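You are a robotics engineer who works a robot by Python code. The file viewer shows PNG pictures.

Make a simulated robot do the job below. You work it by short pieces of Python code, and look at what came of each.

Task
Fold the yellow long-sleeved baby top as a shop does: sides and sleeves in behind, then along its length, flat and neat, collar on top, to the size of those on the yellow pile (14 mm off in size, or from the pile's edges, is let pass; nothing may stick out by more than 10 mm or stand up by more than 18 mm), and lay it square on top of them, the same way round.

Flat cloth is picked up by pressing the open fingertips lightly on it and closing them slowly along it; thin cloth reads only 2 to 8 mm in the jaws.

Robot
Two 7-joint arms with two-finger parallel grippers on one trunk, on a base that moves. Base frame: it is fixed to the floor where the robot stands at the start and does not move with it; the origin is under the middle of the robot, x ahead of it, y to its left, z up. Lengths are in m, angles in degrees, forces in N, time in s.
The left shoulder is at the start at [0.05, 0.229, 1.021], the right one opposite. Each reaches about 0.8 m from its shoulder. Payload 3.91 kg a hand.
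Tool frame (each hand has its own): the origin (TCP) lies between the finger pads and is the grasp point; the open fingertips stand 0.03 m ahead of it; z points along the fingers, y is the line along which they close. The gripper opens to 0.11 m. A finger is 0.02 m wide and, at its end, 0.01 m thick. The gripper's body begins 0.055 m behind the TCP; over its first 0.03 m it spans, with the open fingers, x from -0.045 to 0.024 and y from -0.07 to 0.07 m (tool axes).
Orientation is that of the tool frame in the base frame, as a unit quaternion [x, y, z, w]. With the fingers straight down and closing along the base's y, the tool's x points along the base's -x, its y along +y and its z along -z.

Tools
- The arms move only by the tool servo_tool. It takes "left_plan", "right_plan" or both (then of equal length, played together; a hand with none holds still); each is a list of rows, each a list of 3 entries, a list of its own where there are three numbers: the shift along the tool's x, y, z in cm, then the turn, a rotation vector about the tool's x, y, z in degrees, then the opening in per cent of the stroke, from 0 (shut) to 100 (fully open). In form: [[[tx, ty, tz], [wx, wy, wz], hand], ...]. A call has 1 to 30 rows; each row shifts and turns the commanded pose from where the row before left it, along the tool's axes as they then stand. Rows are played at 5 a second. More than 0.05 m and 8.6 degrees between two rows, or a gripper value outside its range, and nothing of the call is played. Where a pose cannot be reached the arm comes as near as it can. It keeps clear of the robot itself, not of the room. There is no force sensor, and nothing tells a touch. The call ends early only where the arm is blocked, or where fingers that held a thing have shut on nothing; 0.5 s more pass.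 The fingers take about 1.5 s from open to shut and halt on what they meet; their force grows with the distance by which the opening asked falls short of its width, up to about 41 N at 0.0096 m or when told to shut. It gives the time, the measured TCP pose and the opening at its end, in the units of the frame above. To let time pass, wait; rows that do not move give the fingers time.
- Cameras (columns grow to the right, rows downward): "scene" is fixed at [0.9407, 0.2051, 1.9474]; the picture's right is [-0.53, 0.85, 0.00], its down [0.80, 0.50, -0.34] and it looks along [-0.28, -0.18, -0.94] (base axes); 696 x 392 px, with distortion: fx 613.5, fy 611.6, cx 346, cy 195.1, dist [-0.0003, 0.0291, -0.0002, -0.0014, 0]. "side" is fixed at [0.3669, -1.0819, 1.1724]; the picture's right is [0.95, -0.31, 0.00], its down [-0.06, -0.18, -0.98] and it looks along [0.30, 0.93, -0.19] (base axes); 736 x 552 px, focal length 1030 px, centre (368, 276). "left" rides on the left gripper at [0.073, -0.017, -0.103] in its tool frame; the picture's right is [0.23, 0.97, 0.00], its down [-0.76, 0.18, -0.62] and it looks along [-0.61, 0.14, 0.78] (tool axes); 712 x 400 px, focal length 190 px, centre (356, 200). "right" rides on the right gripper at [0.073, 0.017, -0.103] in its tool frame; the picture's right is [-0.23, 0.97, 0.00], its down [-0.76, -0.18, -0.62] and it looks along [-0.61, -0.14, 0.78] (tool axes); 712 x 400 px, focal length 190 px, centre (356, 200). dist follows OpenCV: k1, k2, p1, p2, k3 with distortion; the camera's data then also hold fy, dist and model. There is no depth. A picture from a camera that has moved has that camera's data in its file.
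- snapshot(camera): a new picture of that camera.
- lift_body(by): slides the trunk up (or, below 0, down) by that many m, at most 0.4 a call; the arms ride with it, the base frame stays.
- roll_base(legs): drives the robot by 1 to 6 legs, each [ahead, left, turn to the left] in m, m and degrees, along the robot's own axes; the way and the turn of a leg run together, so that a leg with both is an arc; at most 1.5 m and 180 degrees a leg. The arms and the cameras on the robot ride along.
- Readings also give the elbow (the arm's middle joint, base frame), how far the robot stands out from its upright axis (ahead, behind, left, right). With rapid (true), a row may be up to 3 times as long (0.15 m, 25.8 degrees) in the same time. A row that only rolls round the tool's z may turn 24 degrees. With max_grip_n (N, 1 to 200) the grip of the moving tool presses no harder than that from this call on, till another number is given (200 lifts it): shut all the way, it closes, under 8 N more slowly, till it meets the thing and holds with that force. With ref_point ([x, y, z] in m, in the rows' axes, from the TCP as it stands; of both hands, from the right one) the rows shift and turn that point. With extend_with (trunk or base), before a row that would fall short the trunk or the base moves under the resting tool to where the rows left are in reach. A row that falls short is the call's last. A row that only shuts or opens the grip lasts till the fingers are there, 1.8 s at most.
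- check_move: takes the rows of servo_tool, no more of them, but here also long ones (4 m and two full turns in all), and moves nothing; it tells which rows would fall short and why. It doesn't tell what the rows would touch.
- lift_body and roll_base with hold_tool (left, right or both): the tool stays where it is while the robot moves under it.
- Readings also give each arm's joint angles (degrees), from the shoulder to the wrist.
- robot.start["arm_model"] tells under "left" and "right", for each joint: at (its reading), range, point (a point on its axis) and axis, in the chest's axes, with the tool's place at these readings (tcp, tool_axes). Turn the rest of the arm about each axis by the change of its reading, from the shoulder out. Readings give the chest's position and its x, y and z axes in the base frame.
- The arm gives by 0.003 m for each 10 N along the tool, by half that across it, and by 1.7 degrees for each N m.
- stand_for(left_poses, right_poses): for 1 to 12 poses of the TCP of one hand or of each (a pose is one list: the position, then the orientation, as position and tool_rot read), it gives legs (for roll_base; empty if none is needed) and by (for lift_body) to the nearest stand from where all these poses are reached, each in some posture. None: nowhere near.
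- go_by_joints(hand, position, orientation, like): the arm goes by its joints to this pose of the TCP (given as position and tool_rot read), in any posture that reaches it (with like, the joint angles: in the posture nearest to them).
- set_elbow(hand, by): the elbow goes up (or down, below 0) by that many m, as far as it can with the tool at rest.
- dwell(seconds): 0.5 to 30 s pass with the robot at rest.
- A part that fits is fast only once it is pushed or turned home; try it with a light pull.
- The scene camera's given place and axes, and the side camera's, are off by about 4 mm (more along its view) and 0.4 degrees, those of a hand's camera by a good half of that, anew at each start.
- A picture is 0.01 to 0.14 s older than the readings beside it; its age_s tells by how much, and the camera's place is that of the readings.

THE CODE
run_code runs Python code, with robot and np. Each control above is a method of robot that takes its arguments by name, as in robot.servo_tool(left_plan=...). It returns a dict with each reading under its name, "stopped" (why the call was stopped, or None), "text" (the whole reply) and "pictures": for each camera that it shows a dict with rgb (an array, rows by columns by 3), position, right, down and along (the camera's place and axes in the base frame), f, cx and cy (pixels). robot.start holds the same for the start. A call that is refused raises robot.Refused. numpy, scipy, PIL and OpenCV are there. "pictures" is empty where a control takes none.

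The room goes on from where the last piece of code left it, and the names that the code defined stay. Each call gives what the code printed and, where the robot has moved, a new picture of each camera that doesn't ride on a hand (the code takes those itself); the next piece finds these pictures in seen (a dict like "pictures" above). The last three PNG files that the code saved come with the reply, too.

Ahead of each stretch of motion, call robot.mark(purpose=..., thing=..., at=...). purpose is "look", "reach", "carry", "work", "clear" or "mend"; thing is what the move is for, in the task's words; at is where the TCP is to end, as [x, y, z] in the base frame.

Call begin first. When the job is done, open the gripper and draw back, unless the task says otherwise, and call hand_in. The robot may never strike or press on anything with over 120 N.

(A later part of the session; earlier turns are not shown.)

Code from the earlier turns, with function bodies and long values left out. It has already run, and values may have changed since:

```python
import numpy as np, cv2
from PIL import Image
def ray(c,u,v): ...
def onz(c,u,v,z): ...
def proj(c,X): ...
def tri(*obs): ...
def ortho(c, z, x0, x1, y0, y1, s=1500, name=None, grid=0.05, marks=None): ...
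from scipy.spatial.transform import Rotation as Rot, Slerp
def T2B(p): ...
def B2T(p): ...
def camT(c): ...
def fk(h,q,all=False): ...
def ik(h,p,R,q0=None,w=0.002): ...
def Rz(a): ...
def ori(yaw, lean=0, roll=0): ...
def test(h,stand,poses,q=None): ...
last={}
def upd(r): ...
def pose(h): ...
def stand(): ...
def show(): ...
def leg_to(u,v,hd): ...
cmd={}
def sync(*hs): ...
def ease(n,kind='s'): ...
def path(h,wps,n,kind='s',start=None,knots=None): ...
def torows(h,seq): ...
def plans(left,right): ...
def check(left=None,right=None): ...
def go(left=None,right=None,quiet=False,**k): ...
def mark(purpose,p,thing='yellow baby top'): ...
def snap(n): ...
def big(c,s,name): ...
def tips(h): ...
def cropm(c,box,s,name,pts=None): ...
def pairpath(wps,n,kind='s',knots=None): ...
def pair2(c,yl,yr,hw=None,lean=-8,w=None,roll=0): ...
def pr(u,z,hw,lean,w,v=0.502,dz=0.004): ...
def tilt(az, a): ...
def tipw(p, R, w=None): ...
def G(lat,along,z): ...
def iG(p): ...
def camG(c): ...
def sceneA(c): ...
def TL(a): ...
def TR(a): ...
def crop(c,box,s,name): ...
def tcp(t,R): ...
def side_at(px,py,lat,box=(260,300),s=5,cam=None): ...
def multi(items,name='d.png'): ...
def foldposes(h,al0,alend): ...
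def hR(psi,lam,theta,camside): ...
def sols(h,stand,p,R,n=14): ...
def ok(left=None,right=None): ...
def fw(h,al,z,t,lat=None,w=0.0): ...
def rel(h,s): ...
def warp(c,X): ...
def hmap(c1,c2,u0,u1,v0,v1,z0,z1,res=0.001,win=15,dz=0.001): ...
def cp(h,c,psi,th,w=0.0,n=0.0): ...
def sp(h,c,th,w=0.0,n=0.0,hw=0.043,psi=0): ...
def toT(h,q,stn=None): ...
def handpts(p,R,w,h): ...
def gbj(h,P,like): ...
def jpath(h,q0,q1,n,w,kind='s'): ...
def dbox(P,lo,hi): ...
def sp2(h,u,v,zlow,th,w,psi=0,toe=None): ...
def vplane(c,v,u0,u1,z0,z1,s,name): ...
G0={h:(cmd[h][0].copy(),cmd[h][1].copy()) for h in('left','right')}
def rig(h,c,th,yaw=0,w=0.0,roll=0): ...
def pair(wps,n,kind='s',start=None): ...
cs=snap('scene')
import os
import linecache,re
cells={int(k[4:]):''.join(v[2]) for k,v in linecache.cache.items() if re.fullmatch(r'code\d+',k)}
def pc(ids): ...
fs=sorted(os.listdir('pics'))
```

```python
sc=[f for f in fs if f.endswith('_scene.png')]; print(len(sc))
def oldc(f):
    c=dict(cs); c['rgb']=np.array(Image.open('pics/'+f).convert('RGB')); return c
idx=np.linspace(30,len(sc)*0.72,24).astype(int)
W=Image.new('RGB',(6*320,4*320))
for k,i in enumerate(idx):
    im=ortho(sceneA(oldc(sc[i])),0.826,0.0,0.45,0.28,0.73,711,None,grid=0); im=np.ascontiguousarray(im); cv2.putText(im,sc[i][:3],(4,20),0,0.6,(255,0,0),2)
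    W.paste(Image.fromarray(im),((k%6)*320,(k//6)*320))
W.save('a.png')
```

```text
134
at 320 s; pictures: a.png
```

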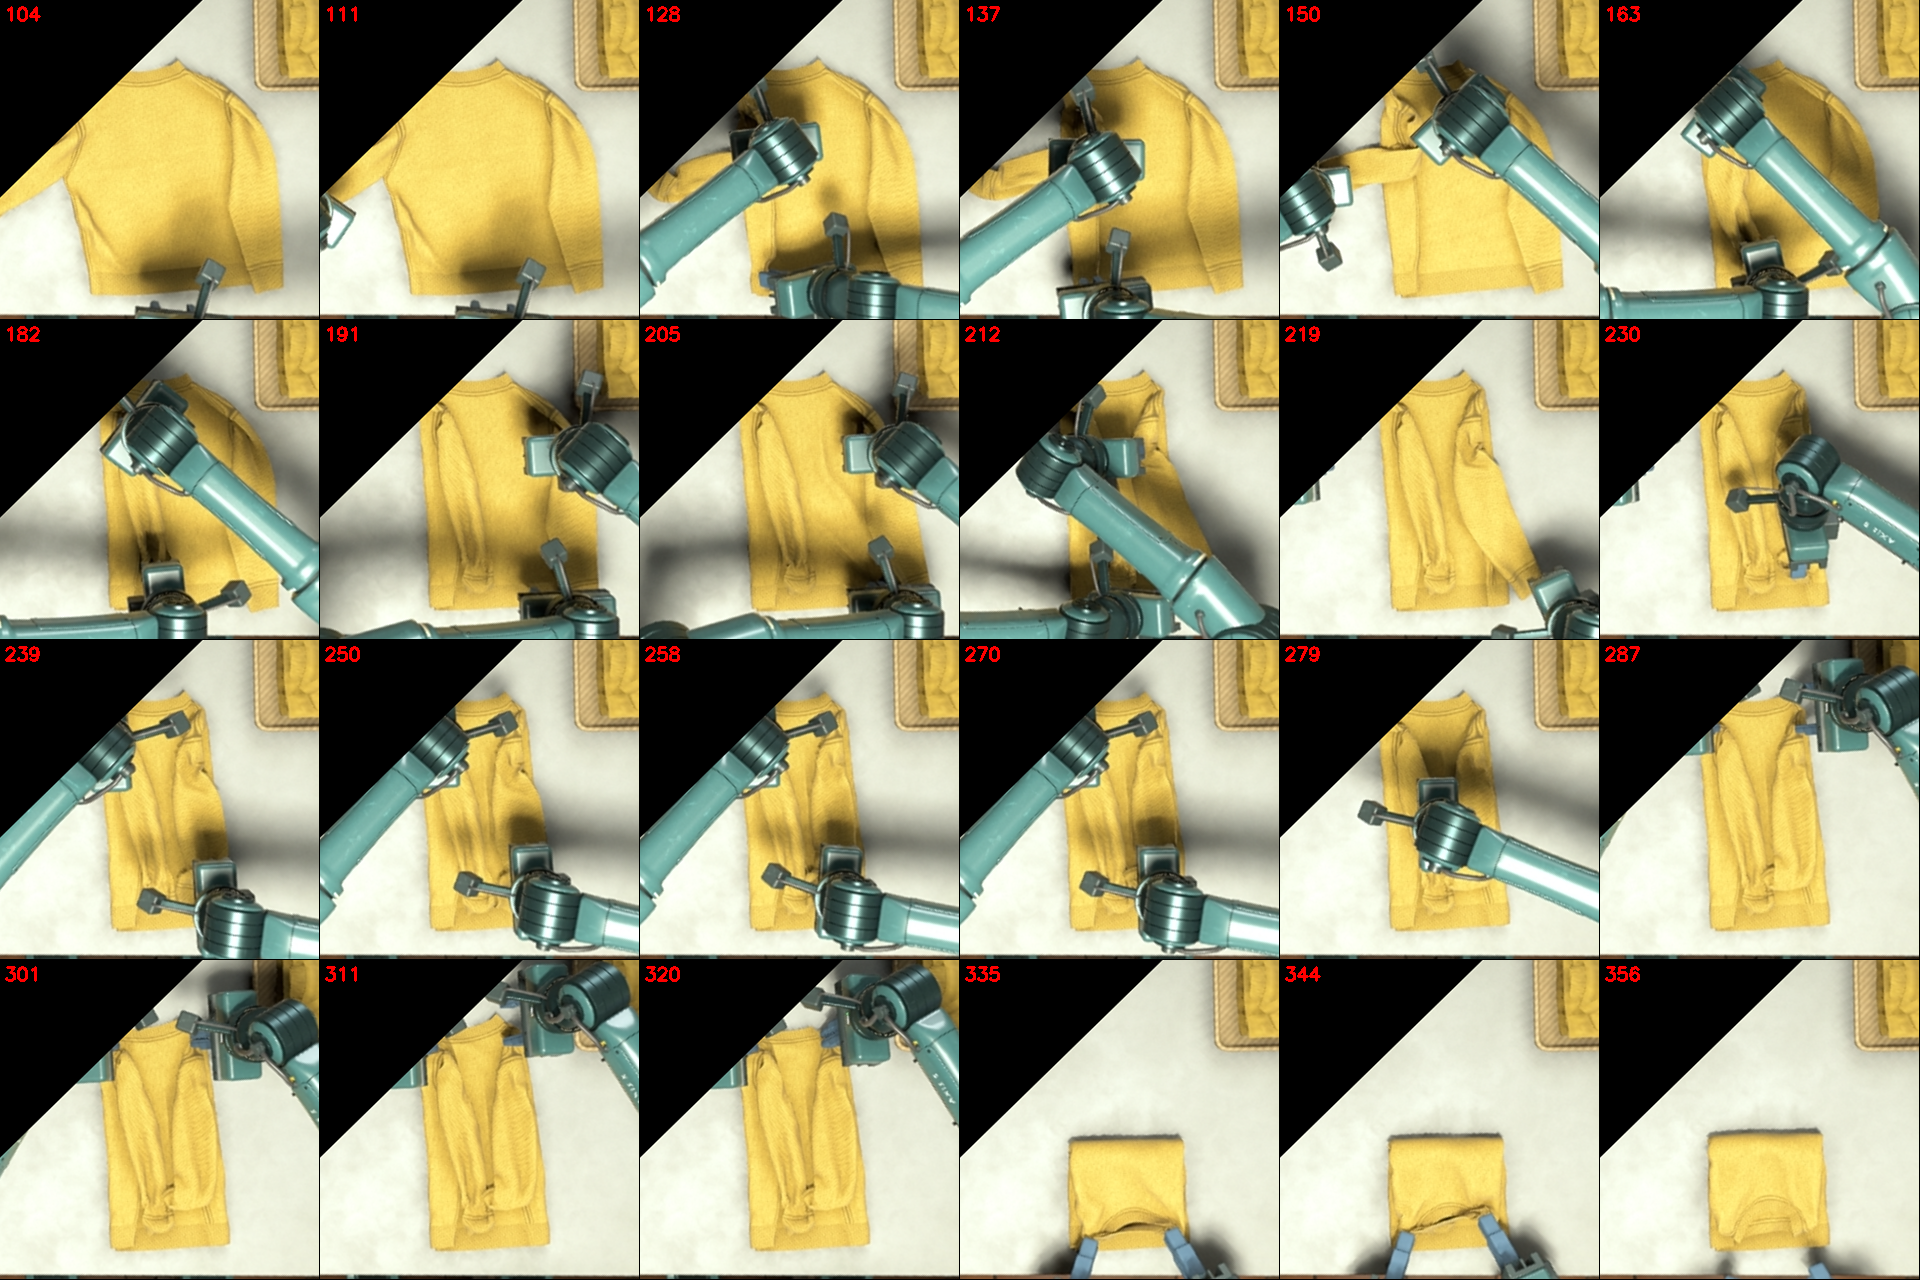

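```python
def tpair(st,W,q=None):
    q=q or {h:np.array(last[h+'_joint angles']) for h in('left','right')}
    for h in('left','right'):
        q[h]=test(h,st,[rig(h,w[:3],w[3],w[4])[:2] for w in W],q[h])
    return q
q=tpair(stand(),[(0.12,0.33,1.12,34,0),(0.15,0.34,1.25,26,0)])
st=(-0.40,0.50,0,1.106)
q=tpair(st,[(0.23,0.497,1.25,26,0),(0.28,0.66,1.24,26,-25),(0.30,0.53,1.04,34,-15),(0.26,0.51,0.99,34,0),(0.15,0.51,0.91,26,0),(0.063,0.51,0.84,10,0),(0.02,0.51,0.84,10,0)],q)
```

```text
left [0.101 0.387 1.135] [ 77.  23. -49. 100.  44. -81. -41.] err 0.0000 0.0 elb [ 0.34  0.33 -0.05]
left [0.129 0.397 1.262] [ 91.  18. -45.  85.  47. -80. -50.] err 0.0000 0.0 elb [0.35 0.31 0.02]
right [0.092 0.274 1.137] [ 73.  21. -42. 103.  40. -88. -45.] err 0.0000 0.0 elb [ 0.34 -0.33 -0.07]
right [0.12  0.284 1.263] [ 89.  14. -40.  87.  41. -86. -52.] err 0.0000 0.0 elb [ 0.35 -0.29  0.01]
left [0.209 0.554 1.262] [ 92.  18. -45.  85.  47. -80. -50.] err 0.0000 0.0 elb [0.35 0.31 0.02]
left [0.285 0.721 1.252] [  93.   22.  -24.   45.   76.  -80. -114.] err 0.0000 0.0 elb [0.34 0.34 0.03]
left [0.296 0.59  1.055] [ 67.  16. -33.  69.  56. -65. -88.] err 0.0000 0.0 elb [ 0.33  0.3  -0.1 ]
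left [0.241 0.567 1.005] [ 53.  15. -35.  92.  29. -70. -60.] err 0.0000 0.0 elb [ 0.3   0.3  -0.17]
left [0.129 0.567 0.922] [ 27.  22. -37. 118.  10. -63. -53.] err 0.0000 0.0 elb [ 0.2   0.33 -0.25]
left [0.039 0.567 0.846] [ -6.  19. -34. 123. -24. -32. -51.] err 0.0000 0.0 elb [ 0.04  0.32 -0.3 ]
left [-0.004  0.567  0.846] [-14.  19. -34. 128. -30. -31. -50.] err 0.0000 0.0 elb [-0.01  0.32 -0.29]
right [0.2   0.441 1.263] [ 89.  15. -40.  88.  41. -87. -51.] err 0.0000 0.0 elb [ 0.35 -0.3   0.01]
right [0.23  0.622 1.253] [118. -20. -88.  37.  54. -76. -17.] err 0.0009 0.2 elb [ 0.3  -0.1   0.13]
right [0.259 0.483 1.057] [100.  16. -95.  80.  46. -63.  -7.] err 0.0000 0.0 elb [ 0.35 -0.3   0.05]
right [0.232 0.454 1.007] [ 95.  29. -97.  93.  45. -48. -15.] err 0.0000 0.0 elb [ 0.33 -0.36  0.02]
right [0.12  0.454 0.923] [ 79.  36. -99. 118.   8. -63.   6.] err 0.0000 0.0 elb [ 0.31 -0.4  -0.05]
right [0.031 0.454 0.844] [  61.   34. -111.  122.  -35.  -78.   18.] err 0.0000 0.0 elb [ 0.28 -0.39 -0.13]
right [-0.012  0.454  0.844] [  57.   34. -113.  127.  -40.  -84.   15.] err 0.0000 0.0 elb [ 0.27 -0.39 -0.15]
at 320 s; pictures: none, as the robot has not moved
```

```python
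sl,sr,Qe=pair([(0.115,0.333,1.12,34,-1),(0.125,0.338,1.20,30,0),(0.16,0.345,1.255,26,0)],14)
ok(sl,sr); mark('mend',(0.24,0.50,1.26),'fallen sleeve of the yellow baby top'); go(sl,sr); PS=Qe
cd=snap('side'); cl=snap('left'); cr=snap('right')
crop(cd,(250,0,560,450),3,'a.png'); big(cl,2,'b.png'); big(cr,2,'c.png'); show()
```

```text
left off mm [-0.9  0.7  1.3] deg 0.2 w 0.0076
right off mm [ 0.1 -0.6 -1.1] deg 0.4 w 0.0111
t 323.7 stopped None stand [-0.482  0.343 -0.3    1.106]
left [0.138  0.403  1.2683] z [ 0.838 -0.359 -0.411] y [0.441 0.002 0.898] w 0.0076 [92.5, 18.2, -45.1, 82.9, 48.5, -79.3, -51.9]
right [0.1304 0.2886 1.2667] z [ 0.852  0.309 -0.422] y [-0.442 -0.006 -0.897] w 0.0111 [90.1, 12.8, -40.4, 83.6, 40.8, -85.2, -52.9]
at 325 s; pictures: scene, side, a.png, b.png, c.png
```

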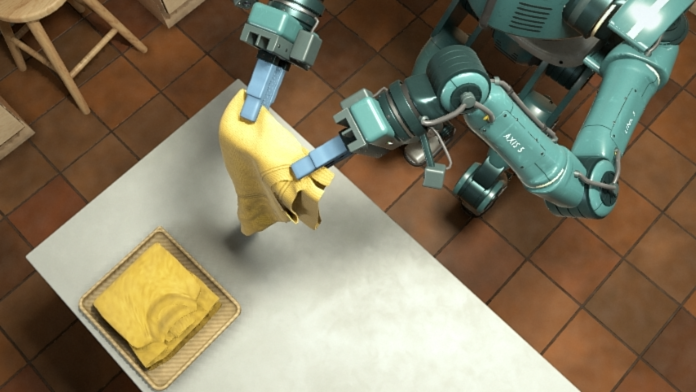

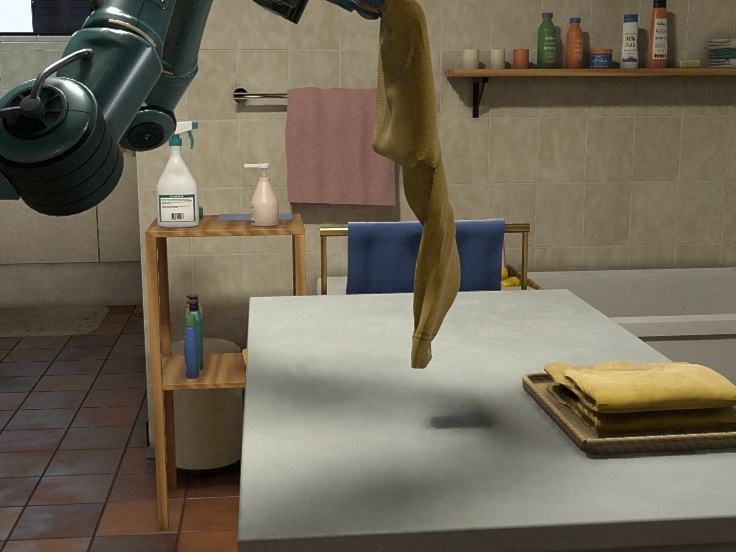

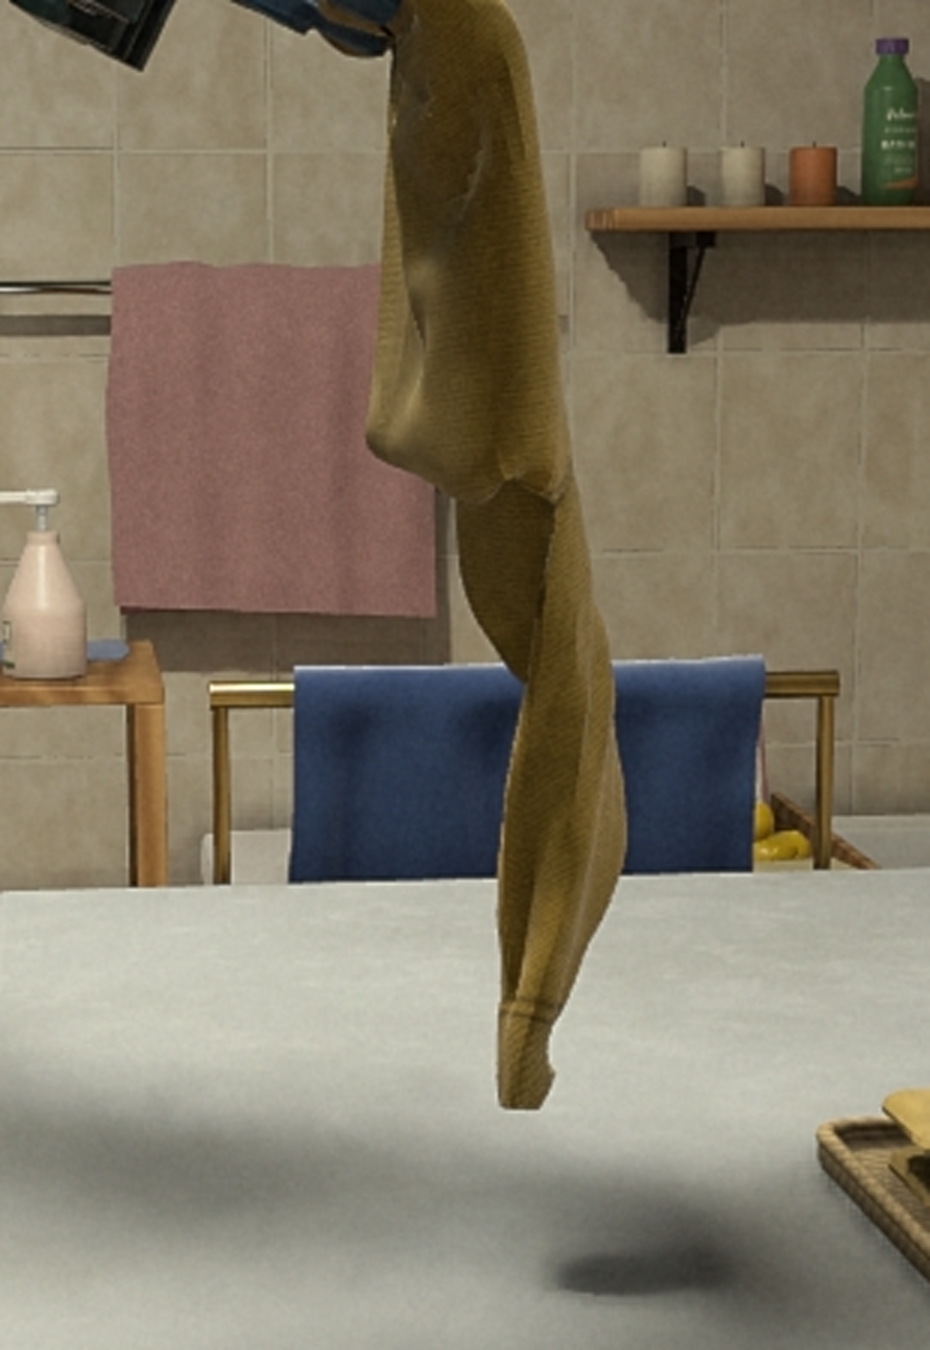

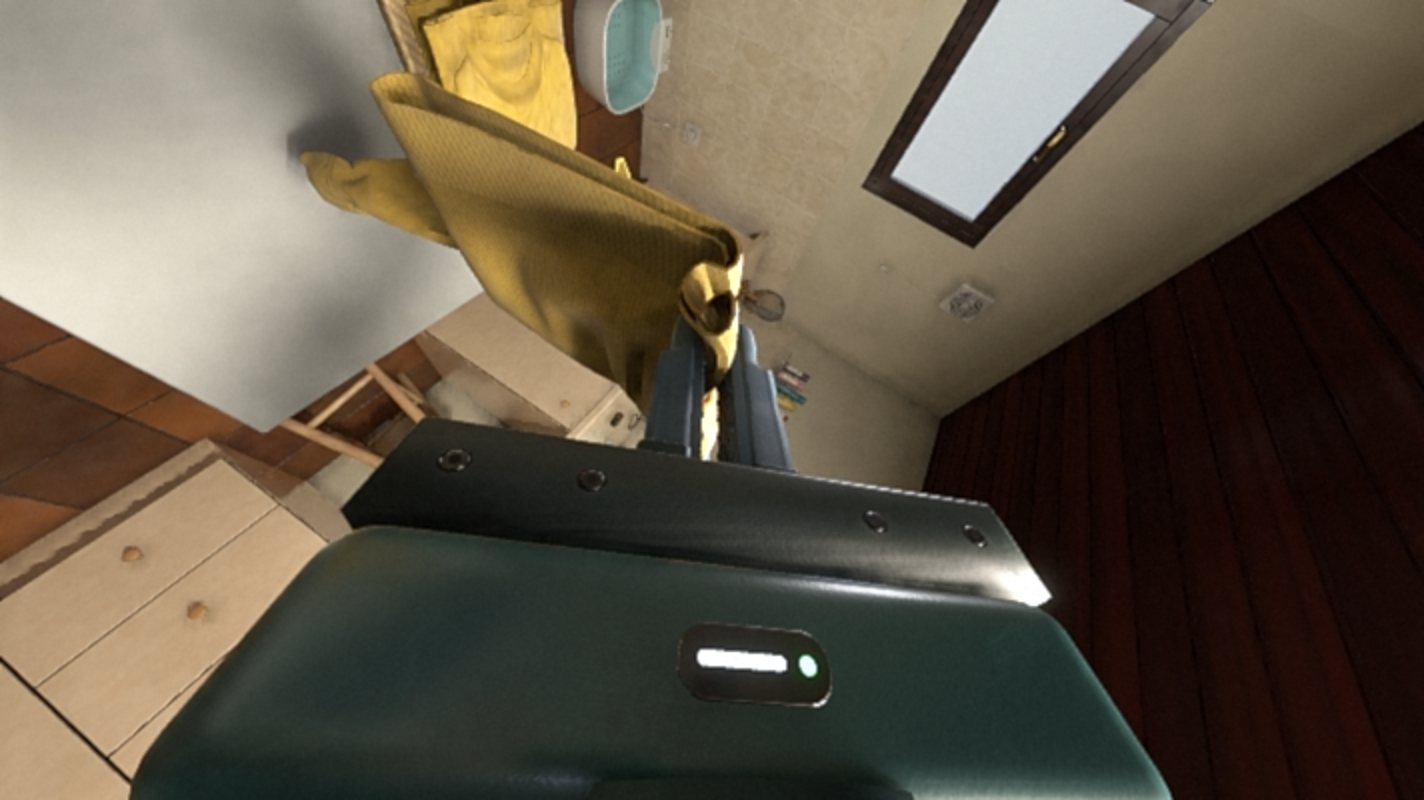

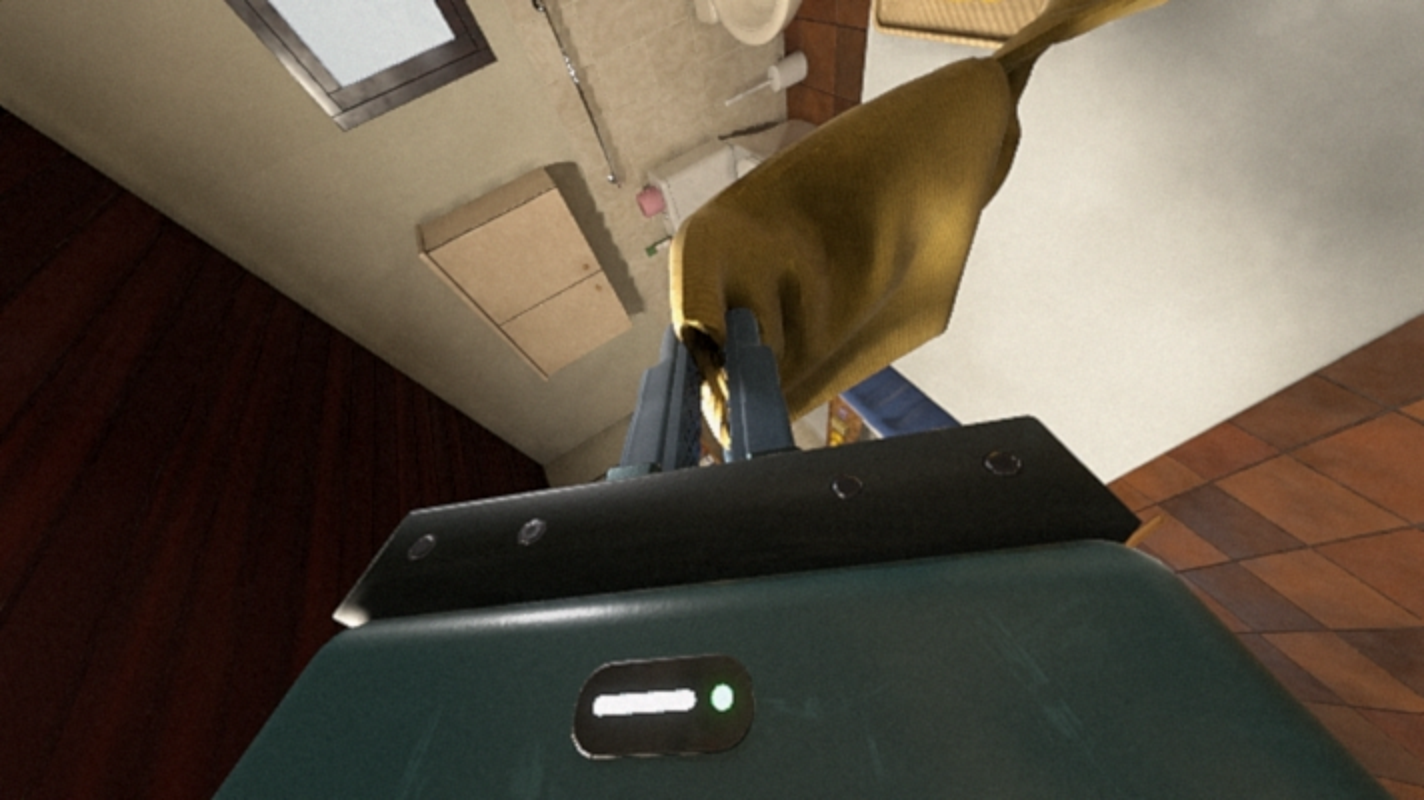

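```python
cs=snap('scene')
print('cuff',tri((cd,421,367),(cl,303/2,158/2)))
print('hemB',tri((cd,375,147),(cr,947/2,332/2)),tri((cl,372/2,80/2),(cr,947/2,332/2)))
print('armpit',tri((cd,250+545/3,497/3),(cr,1000/2,62/2)))
print(cd['position'],cs['position'])
crop(cs,(200,70,360,260),6,'a.png'); crop(cl,(130,20,290,160),7,'b.png')
```

```text
cuff (array([0.189515  , 0.27766211, 0.87499252]), [0.004045084151439725, 0.004045084151439776])
hemB (array([0.15081362, 0.40760462, 1.09520996]), [6.750086500212508e-05, 6.750086500198199e-05]) (array([0.15862634, 0.41664526, 1.08938376]), [0.0044217369273569776, 0.004421736927356816])
armpit (array([0.18900964, 0.27180118, 1.08262418]), [0.005163915488463059, 0.005163915488463001])
[ 0.02452118 -0.75554568  1.1724    ] [0.31579411 0.62314047 1.9474    ]
at 328 s; pictures: a.png, b.png
```

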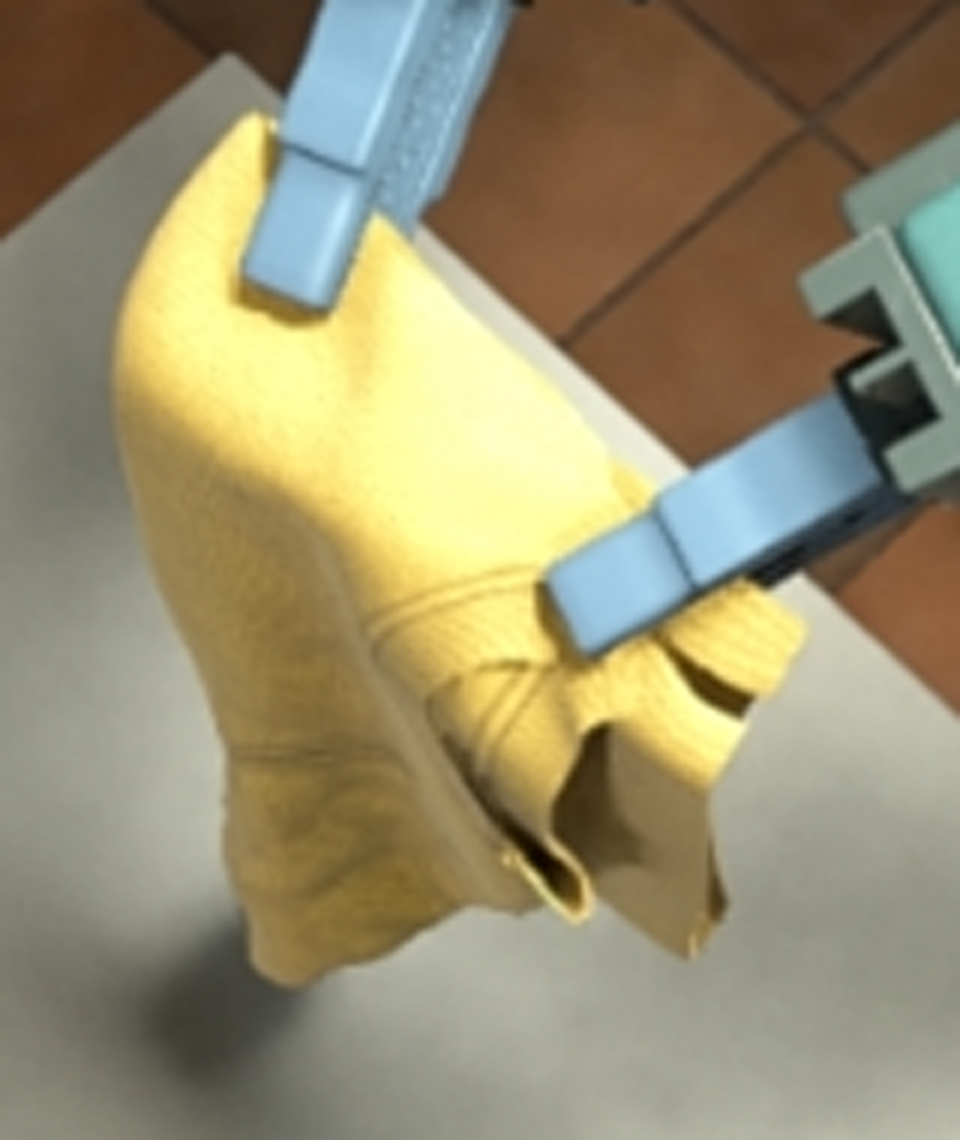

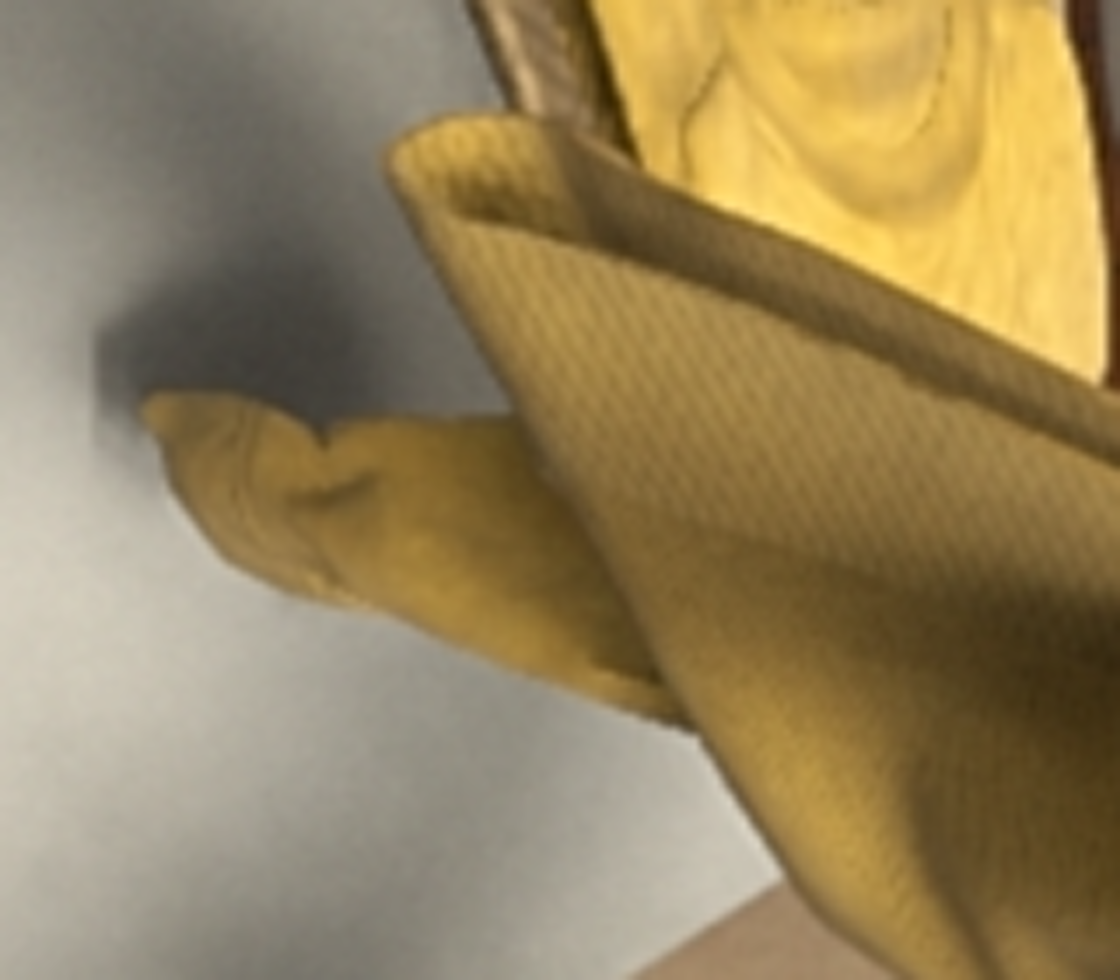

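```python
mark('mend',(0.04,0.475,0.845))
r=upd(robot.roll_base(legs=[leg_to(-0.385,0.56,0.0)])); print(r['stopped']); sync(); show()
def getPS():
    c=np.mean([cmd[h][0]+0.03*cmd[h][1][:,2] for h in G0],0)
    M=Rot.from_matrix([cmd[h][1]@G0[h][1].T for h in G0]).mean().as_euler('ZYX',degrees=True)
    return np.r_[c,M[1],M[0]]
PS=getPS(); print(PS)
sl,sr,Qe=pair([(0.285,0.635,1.225,28,-6),(0.295,0.645,1.19,30,-8),(0.285,0.565,1.10,34,-6),(0.275,0.485,1.015,36,0)],22)
check(sl,sr)
```

```text
None
t 330.1 stopped None stand [-0.383  0.555  0.     1.106]
left [0.2357 0.62   1.2677] z [ 0.839 -0.356 -0.413] y [0.443 0.004 0.897] w 0.0076 [92.5, 18.3, -45.1, 83.0, 48.5, -79.3, -51.9]
right [0.2286 0.5059 1.2664] z [ 0.852  0.312 -0.421] y [-0.441 -0.006 -0.897] w 0.0111 [90.0, 12.7, -40.4, 83.7, 40.7, -85.2, -52.8]
[ 0.25751087  0.56226912  1.25454623 26.24726049  0.19921776]
left_plan 22 max step cm 2.4 deg 1.5
right_plan 22 max step cm 2.4 deg 1.5
every row is in reach
at 330 s; pictures: scene, side
```

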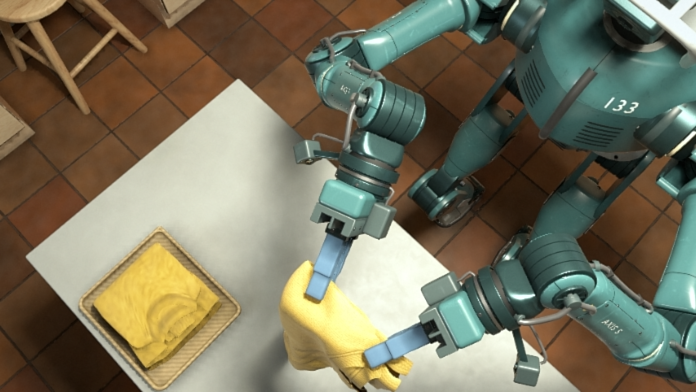

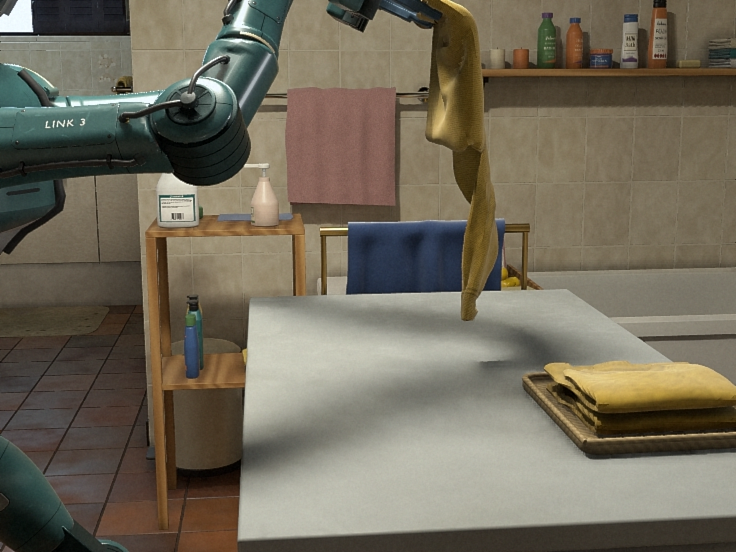

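```python
go(sl,sr); PS=Qe
cd=snap('side'); cl=snap('left'); cs=snap('scene')
crop(cd,(330,150,600,420),4,'a.png'); big(cl,2,'b.png'); crop(cs,(220,220,420,392),6,'c.png')
```

```text
left off mm [-1.1 -1.2 -0.2] deg 0.3 w 0.0076
right off mm [-0.9 -1.2  0.4] deg 0.3 w 0.0111
at 338 s; pictures: scene, side, a.png, b.png, c.png
```

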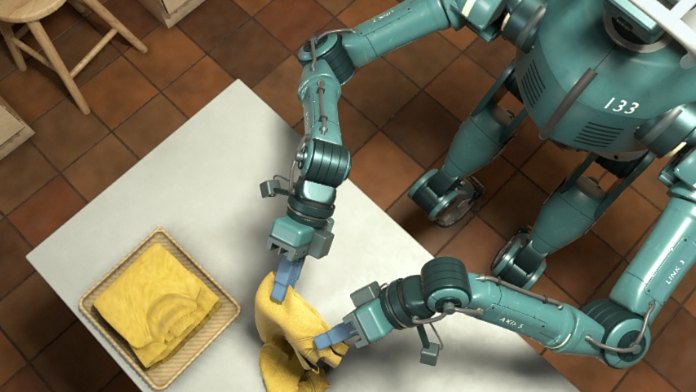

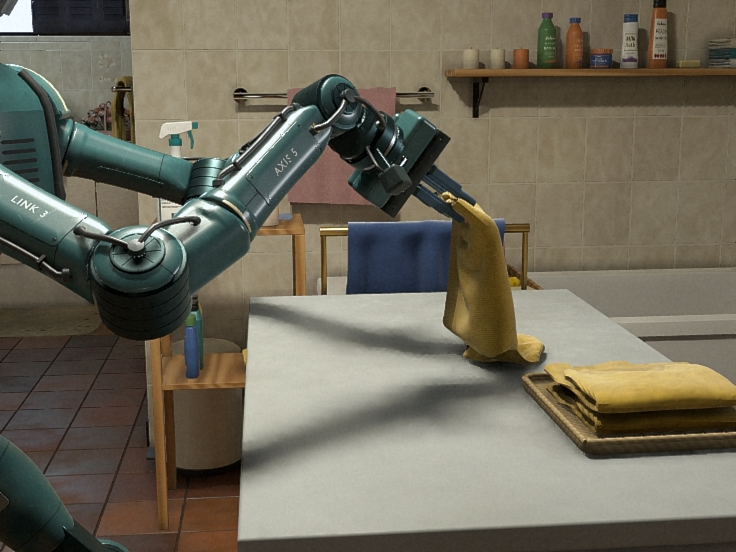

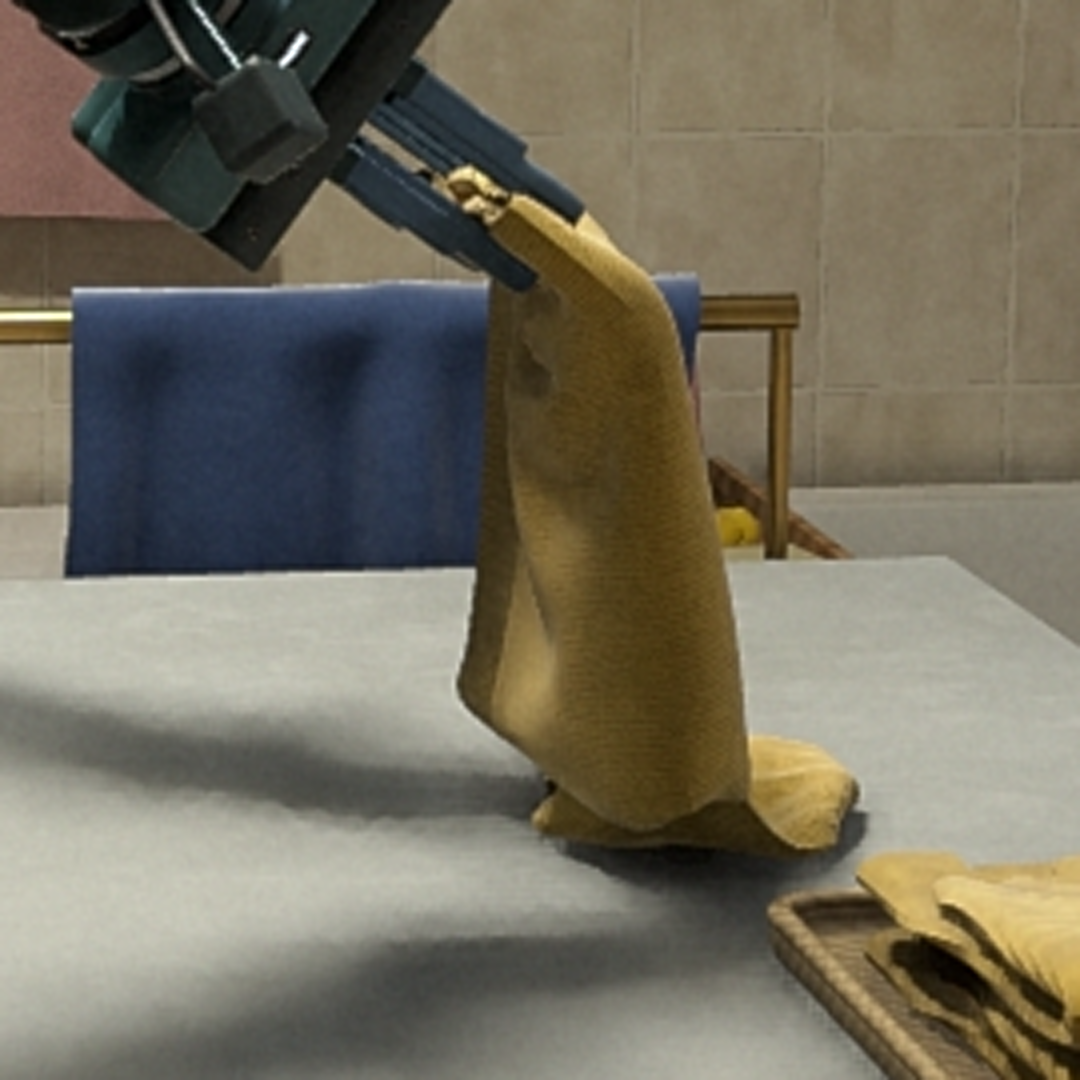

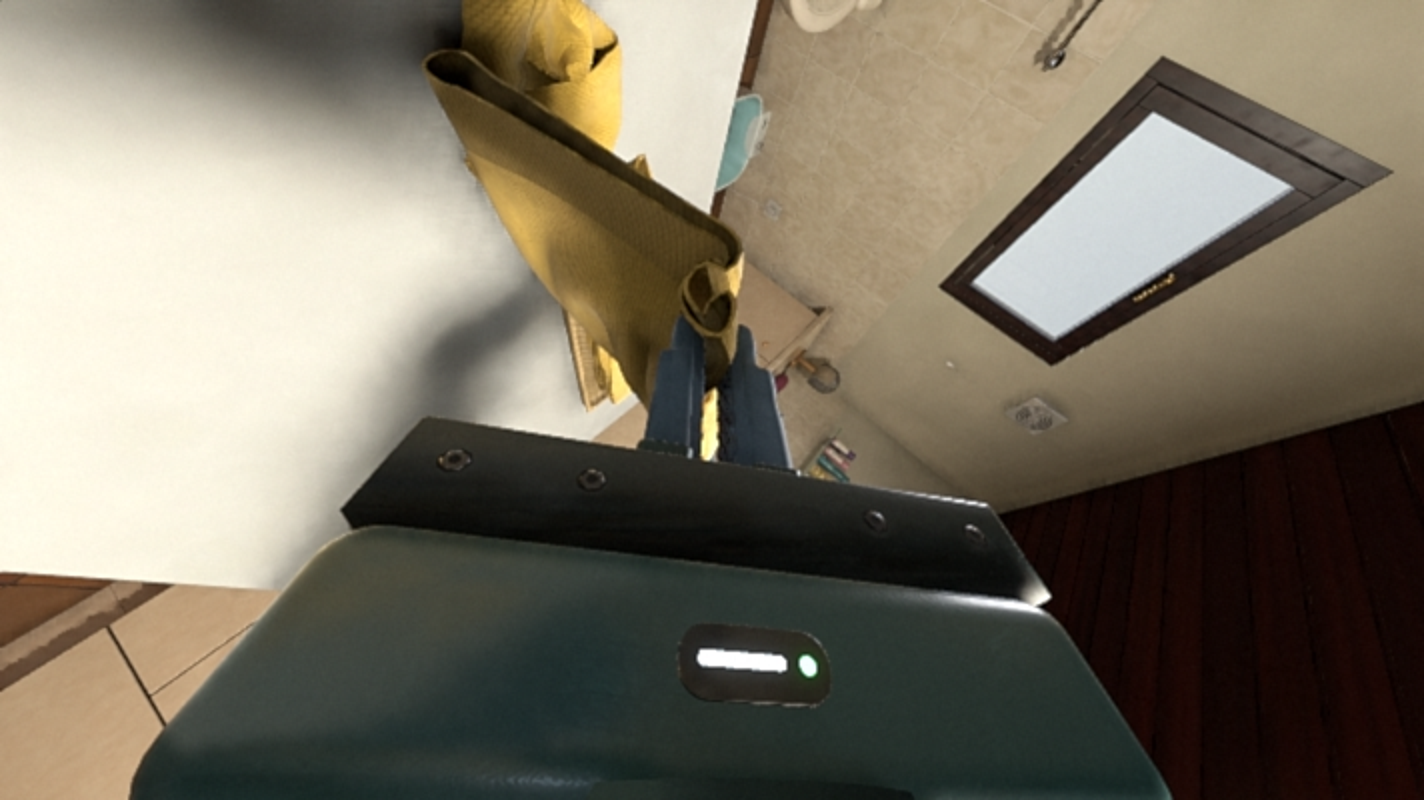

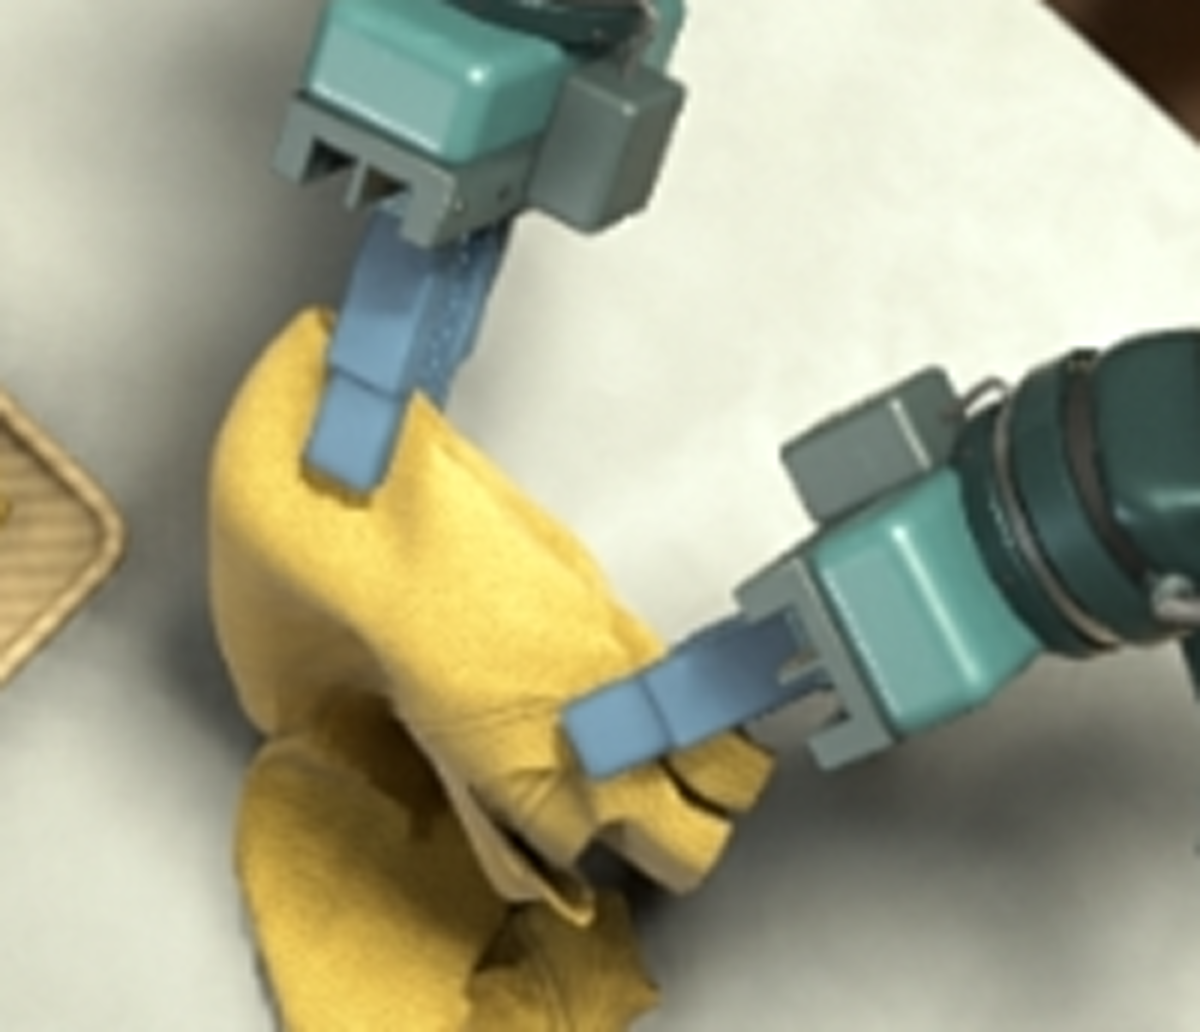

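```python
sl,sr,Qe=pair([(0.245,0.48,0.985,36,0),(0.155,0.477,0.918,28,0),(0.09,0.475,0.866,18,0),(0.062,0.475,0.843,12,0)],20)
TB=([0.004,-0.01,0.79],[0.54,1.3,0.82])
print([round(min(dbox(handpts(a[0],a[1],0.008,'left'),*TB),dbox(handpts(b[0],b[1],0.011,'right'),*TB)),3) for a,b in zip(sl,sr)])
ok(sl,sr); go(sl,sr); PS=Qe
cd=snap('side'); cl=snap('left'); cs=snap('scene')
ortho(sceneA(cs),0.83,-0.02,0.44,0.30,0.70,2600,'a.png',grid=0.02); big(cl,2,'b.png'); crop(cd,(230,280,580,420),5,'c.png')
```

```text
[np.float64(0.172), np.float64(0.166), np.float64(0.158), np.float64(0.15), np.float64(0.141), np.float64(0.131), np.float64(0.12), np.float64(0.108), np.float64(0.095), np.float64(0.082), np.float64(0.068), np.float64(0.055), np.float64(0.041), np.float64(0.028), np.float64(0.015), np.float64(0.004), np.float64(0.004), np.float64(0.008), np.float64(0.007), np.float64(0.003)]
left off mm [ 0.1 -0.9 -0.1] deg 0.3 w 0.0074
right off mm [-1.5 -1.2  0.7] deg 0.2 w 0.0111
at 343 s; pictures: scene, side, a.png, b.png, c.png
```

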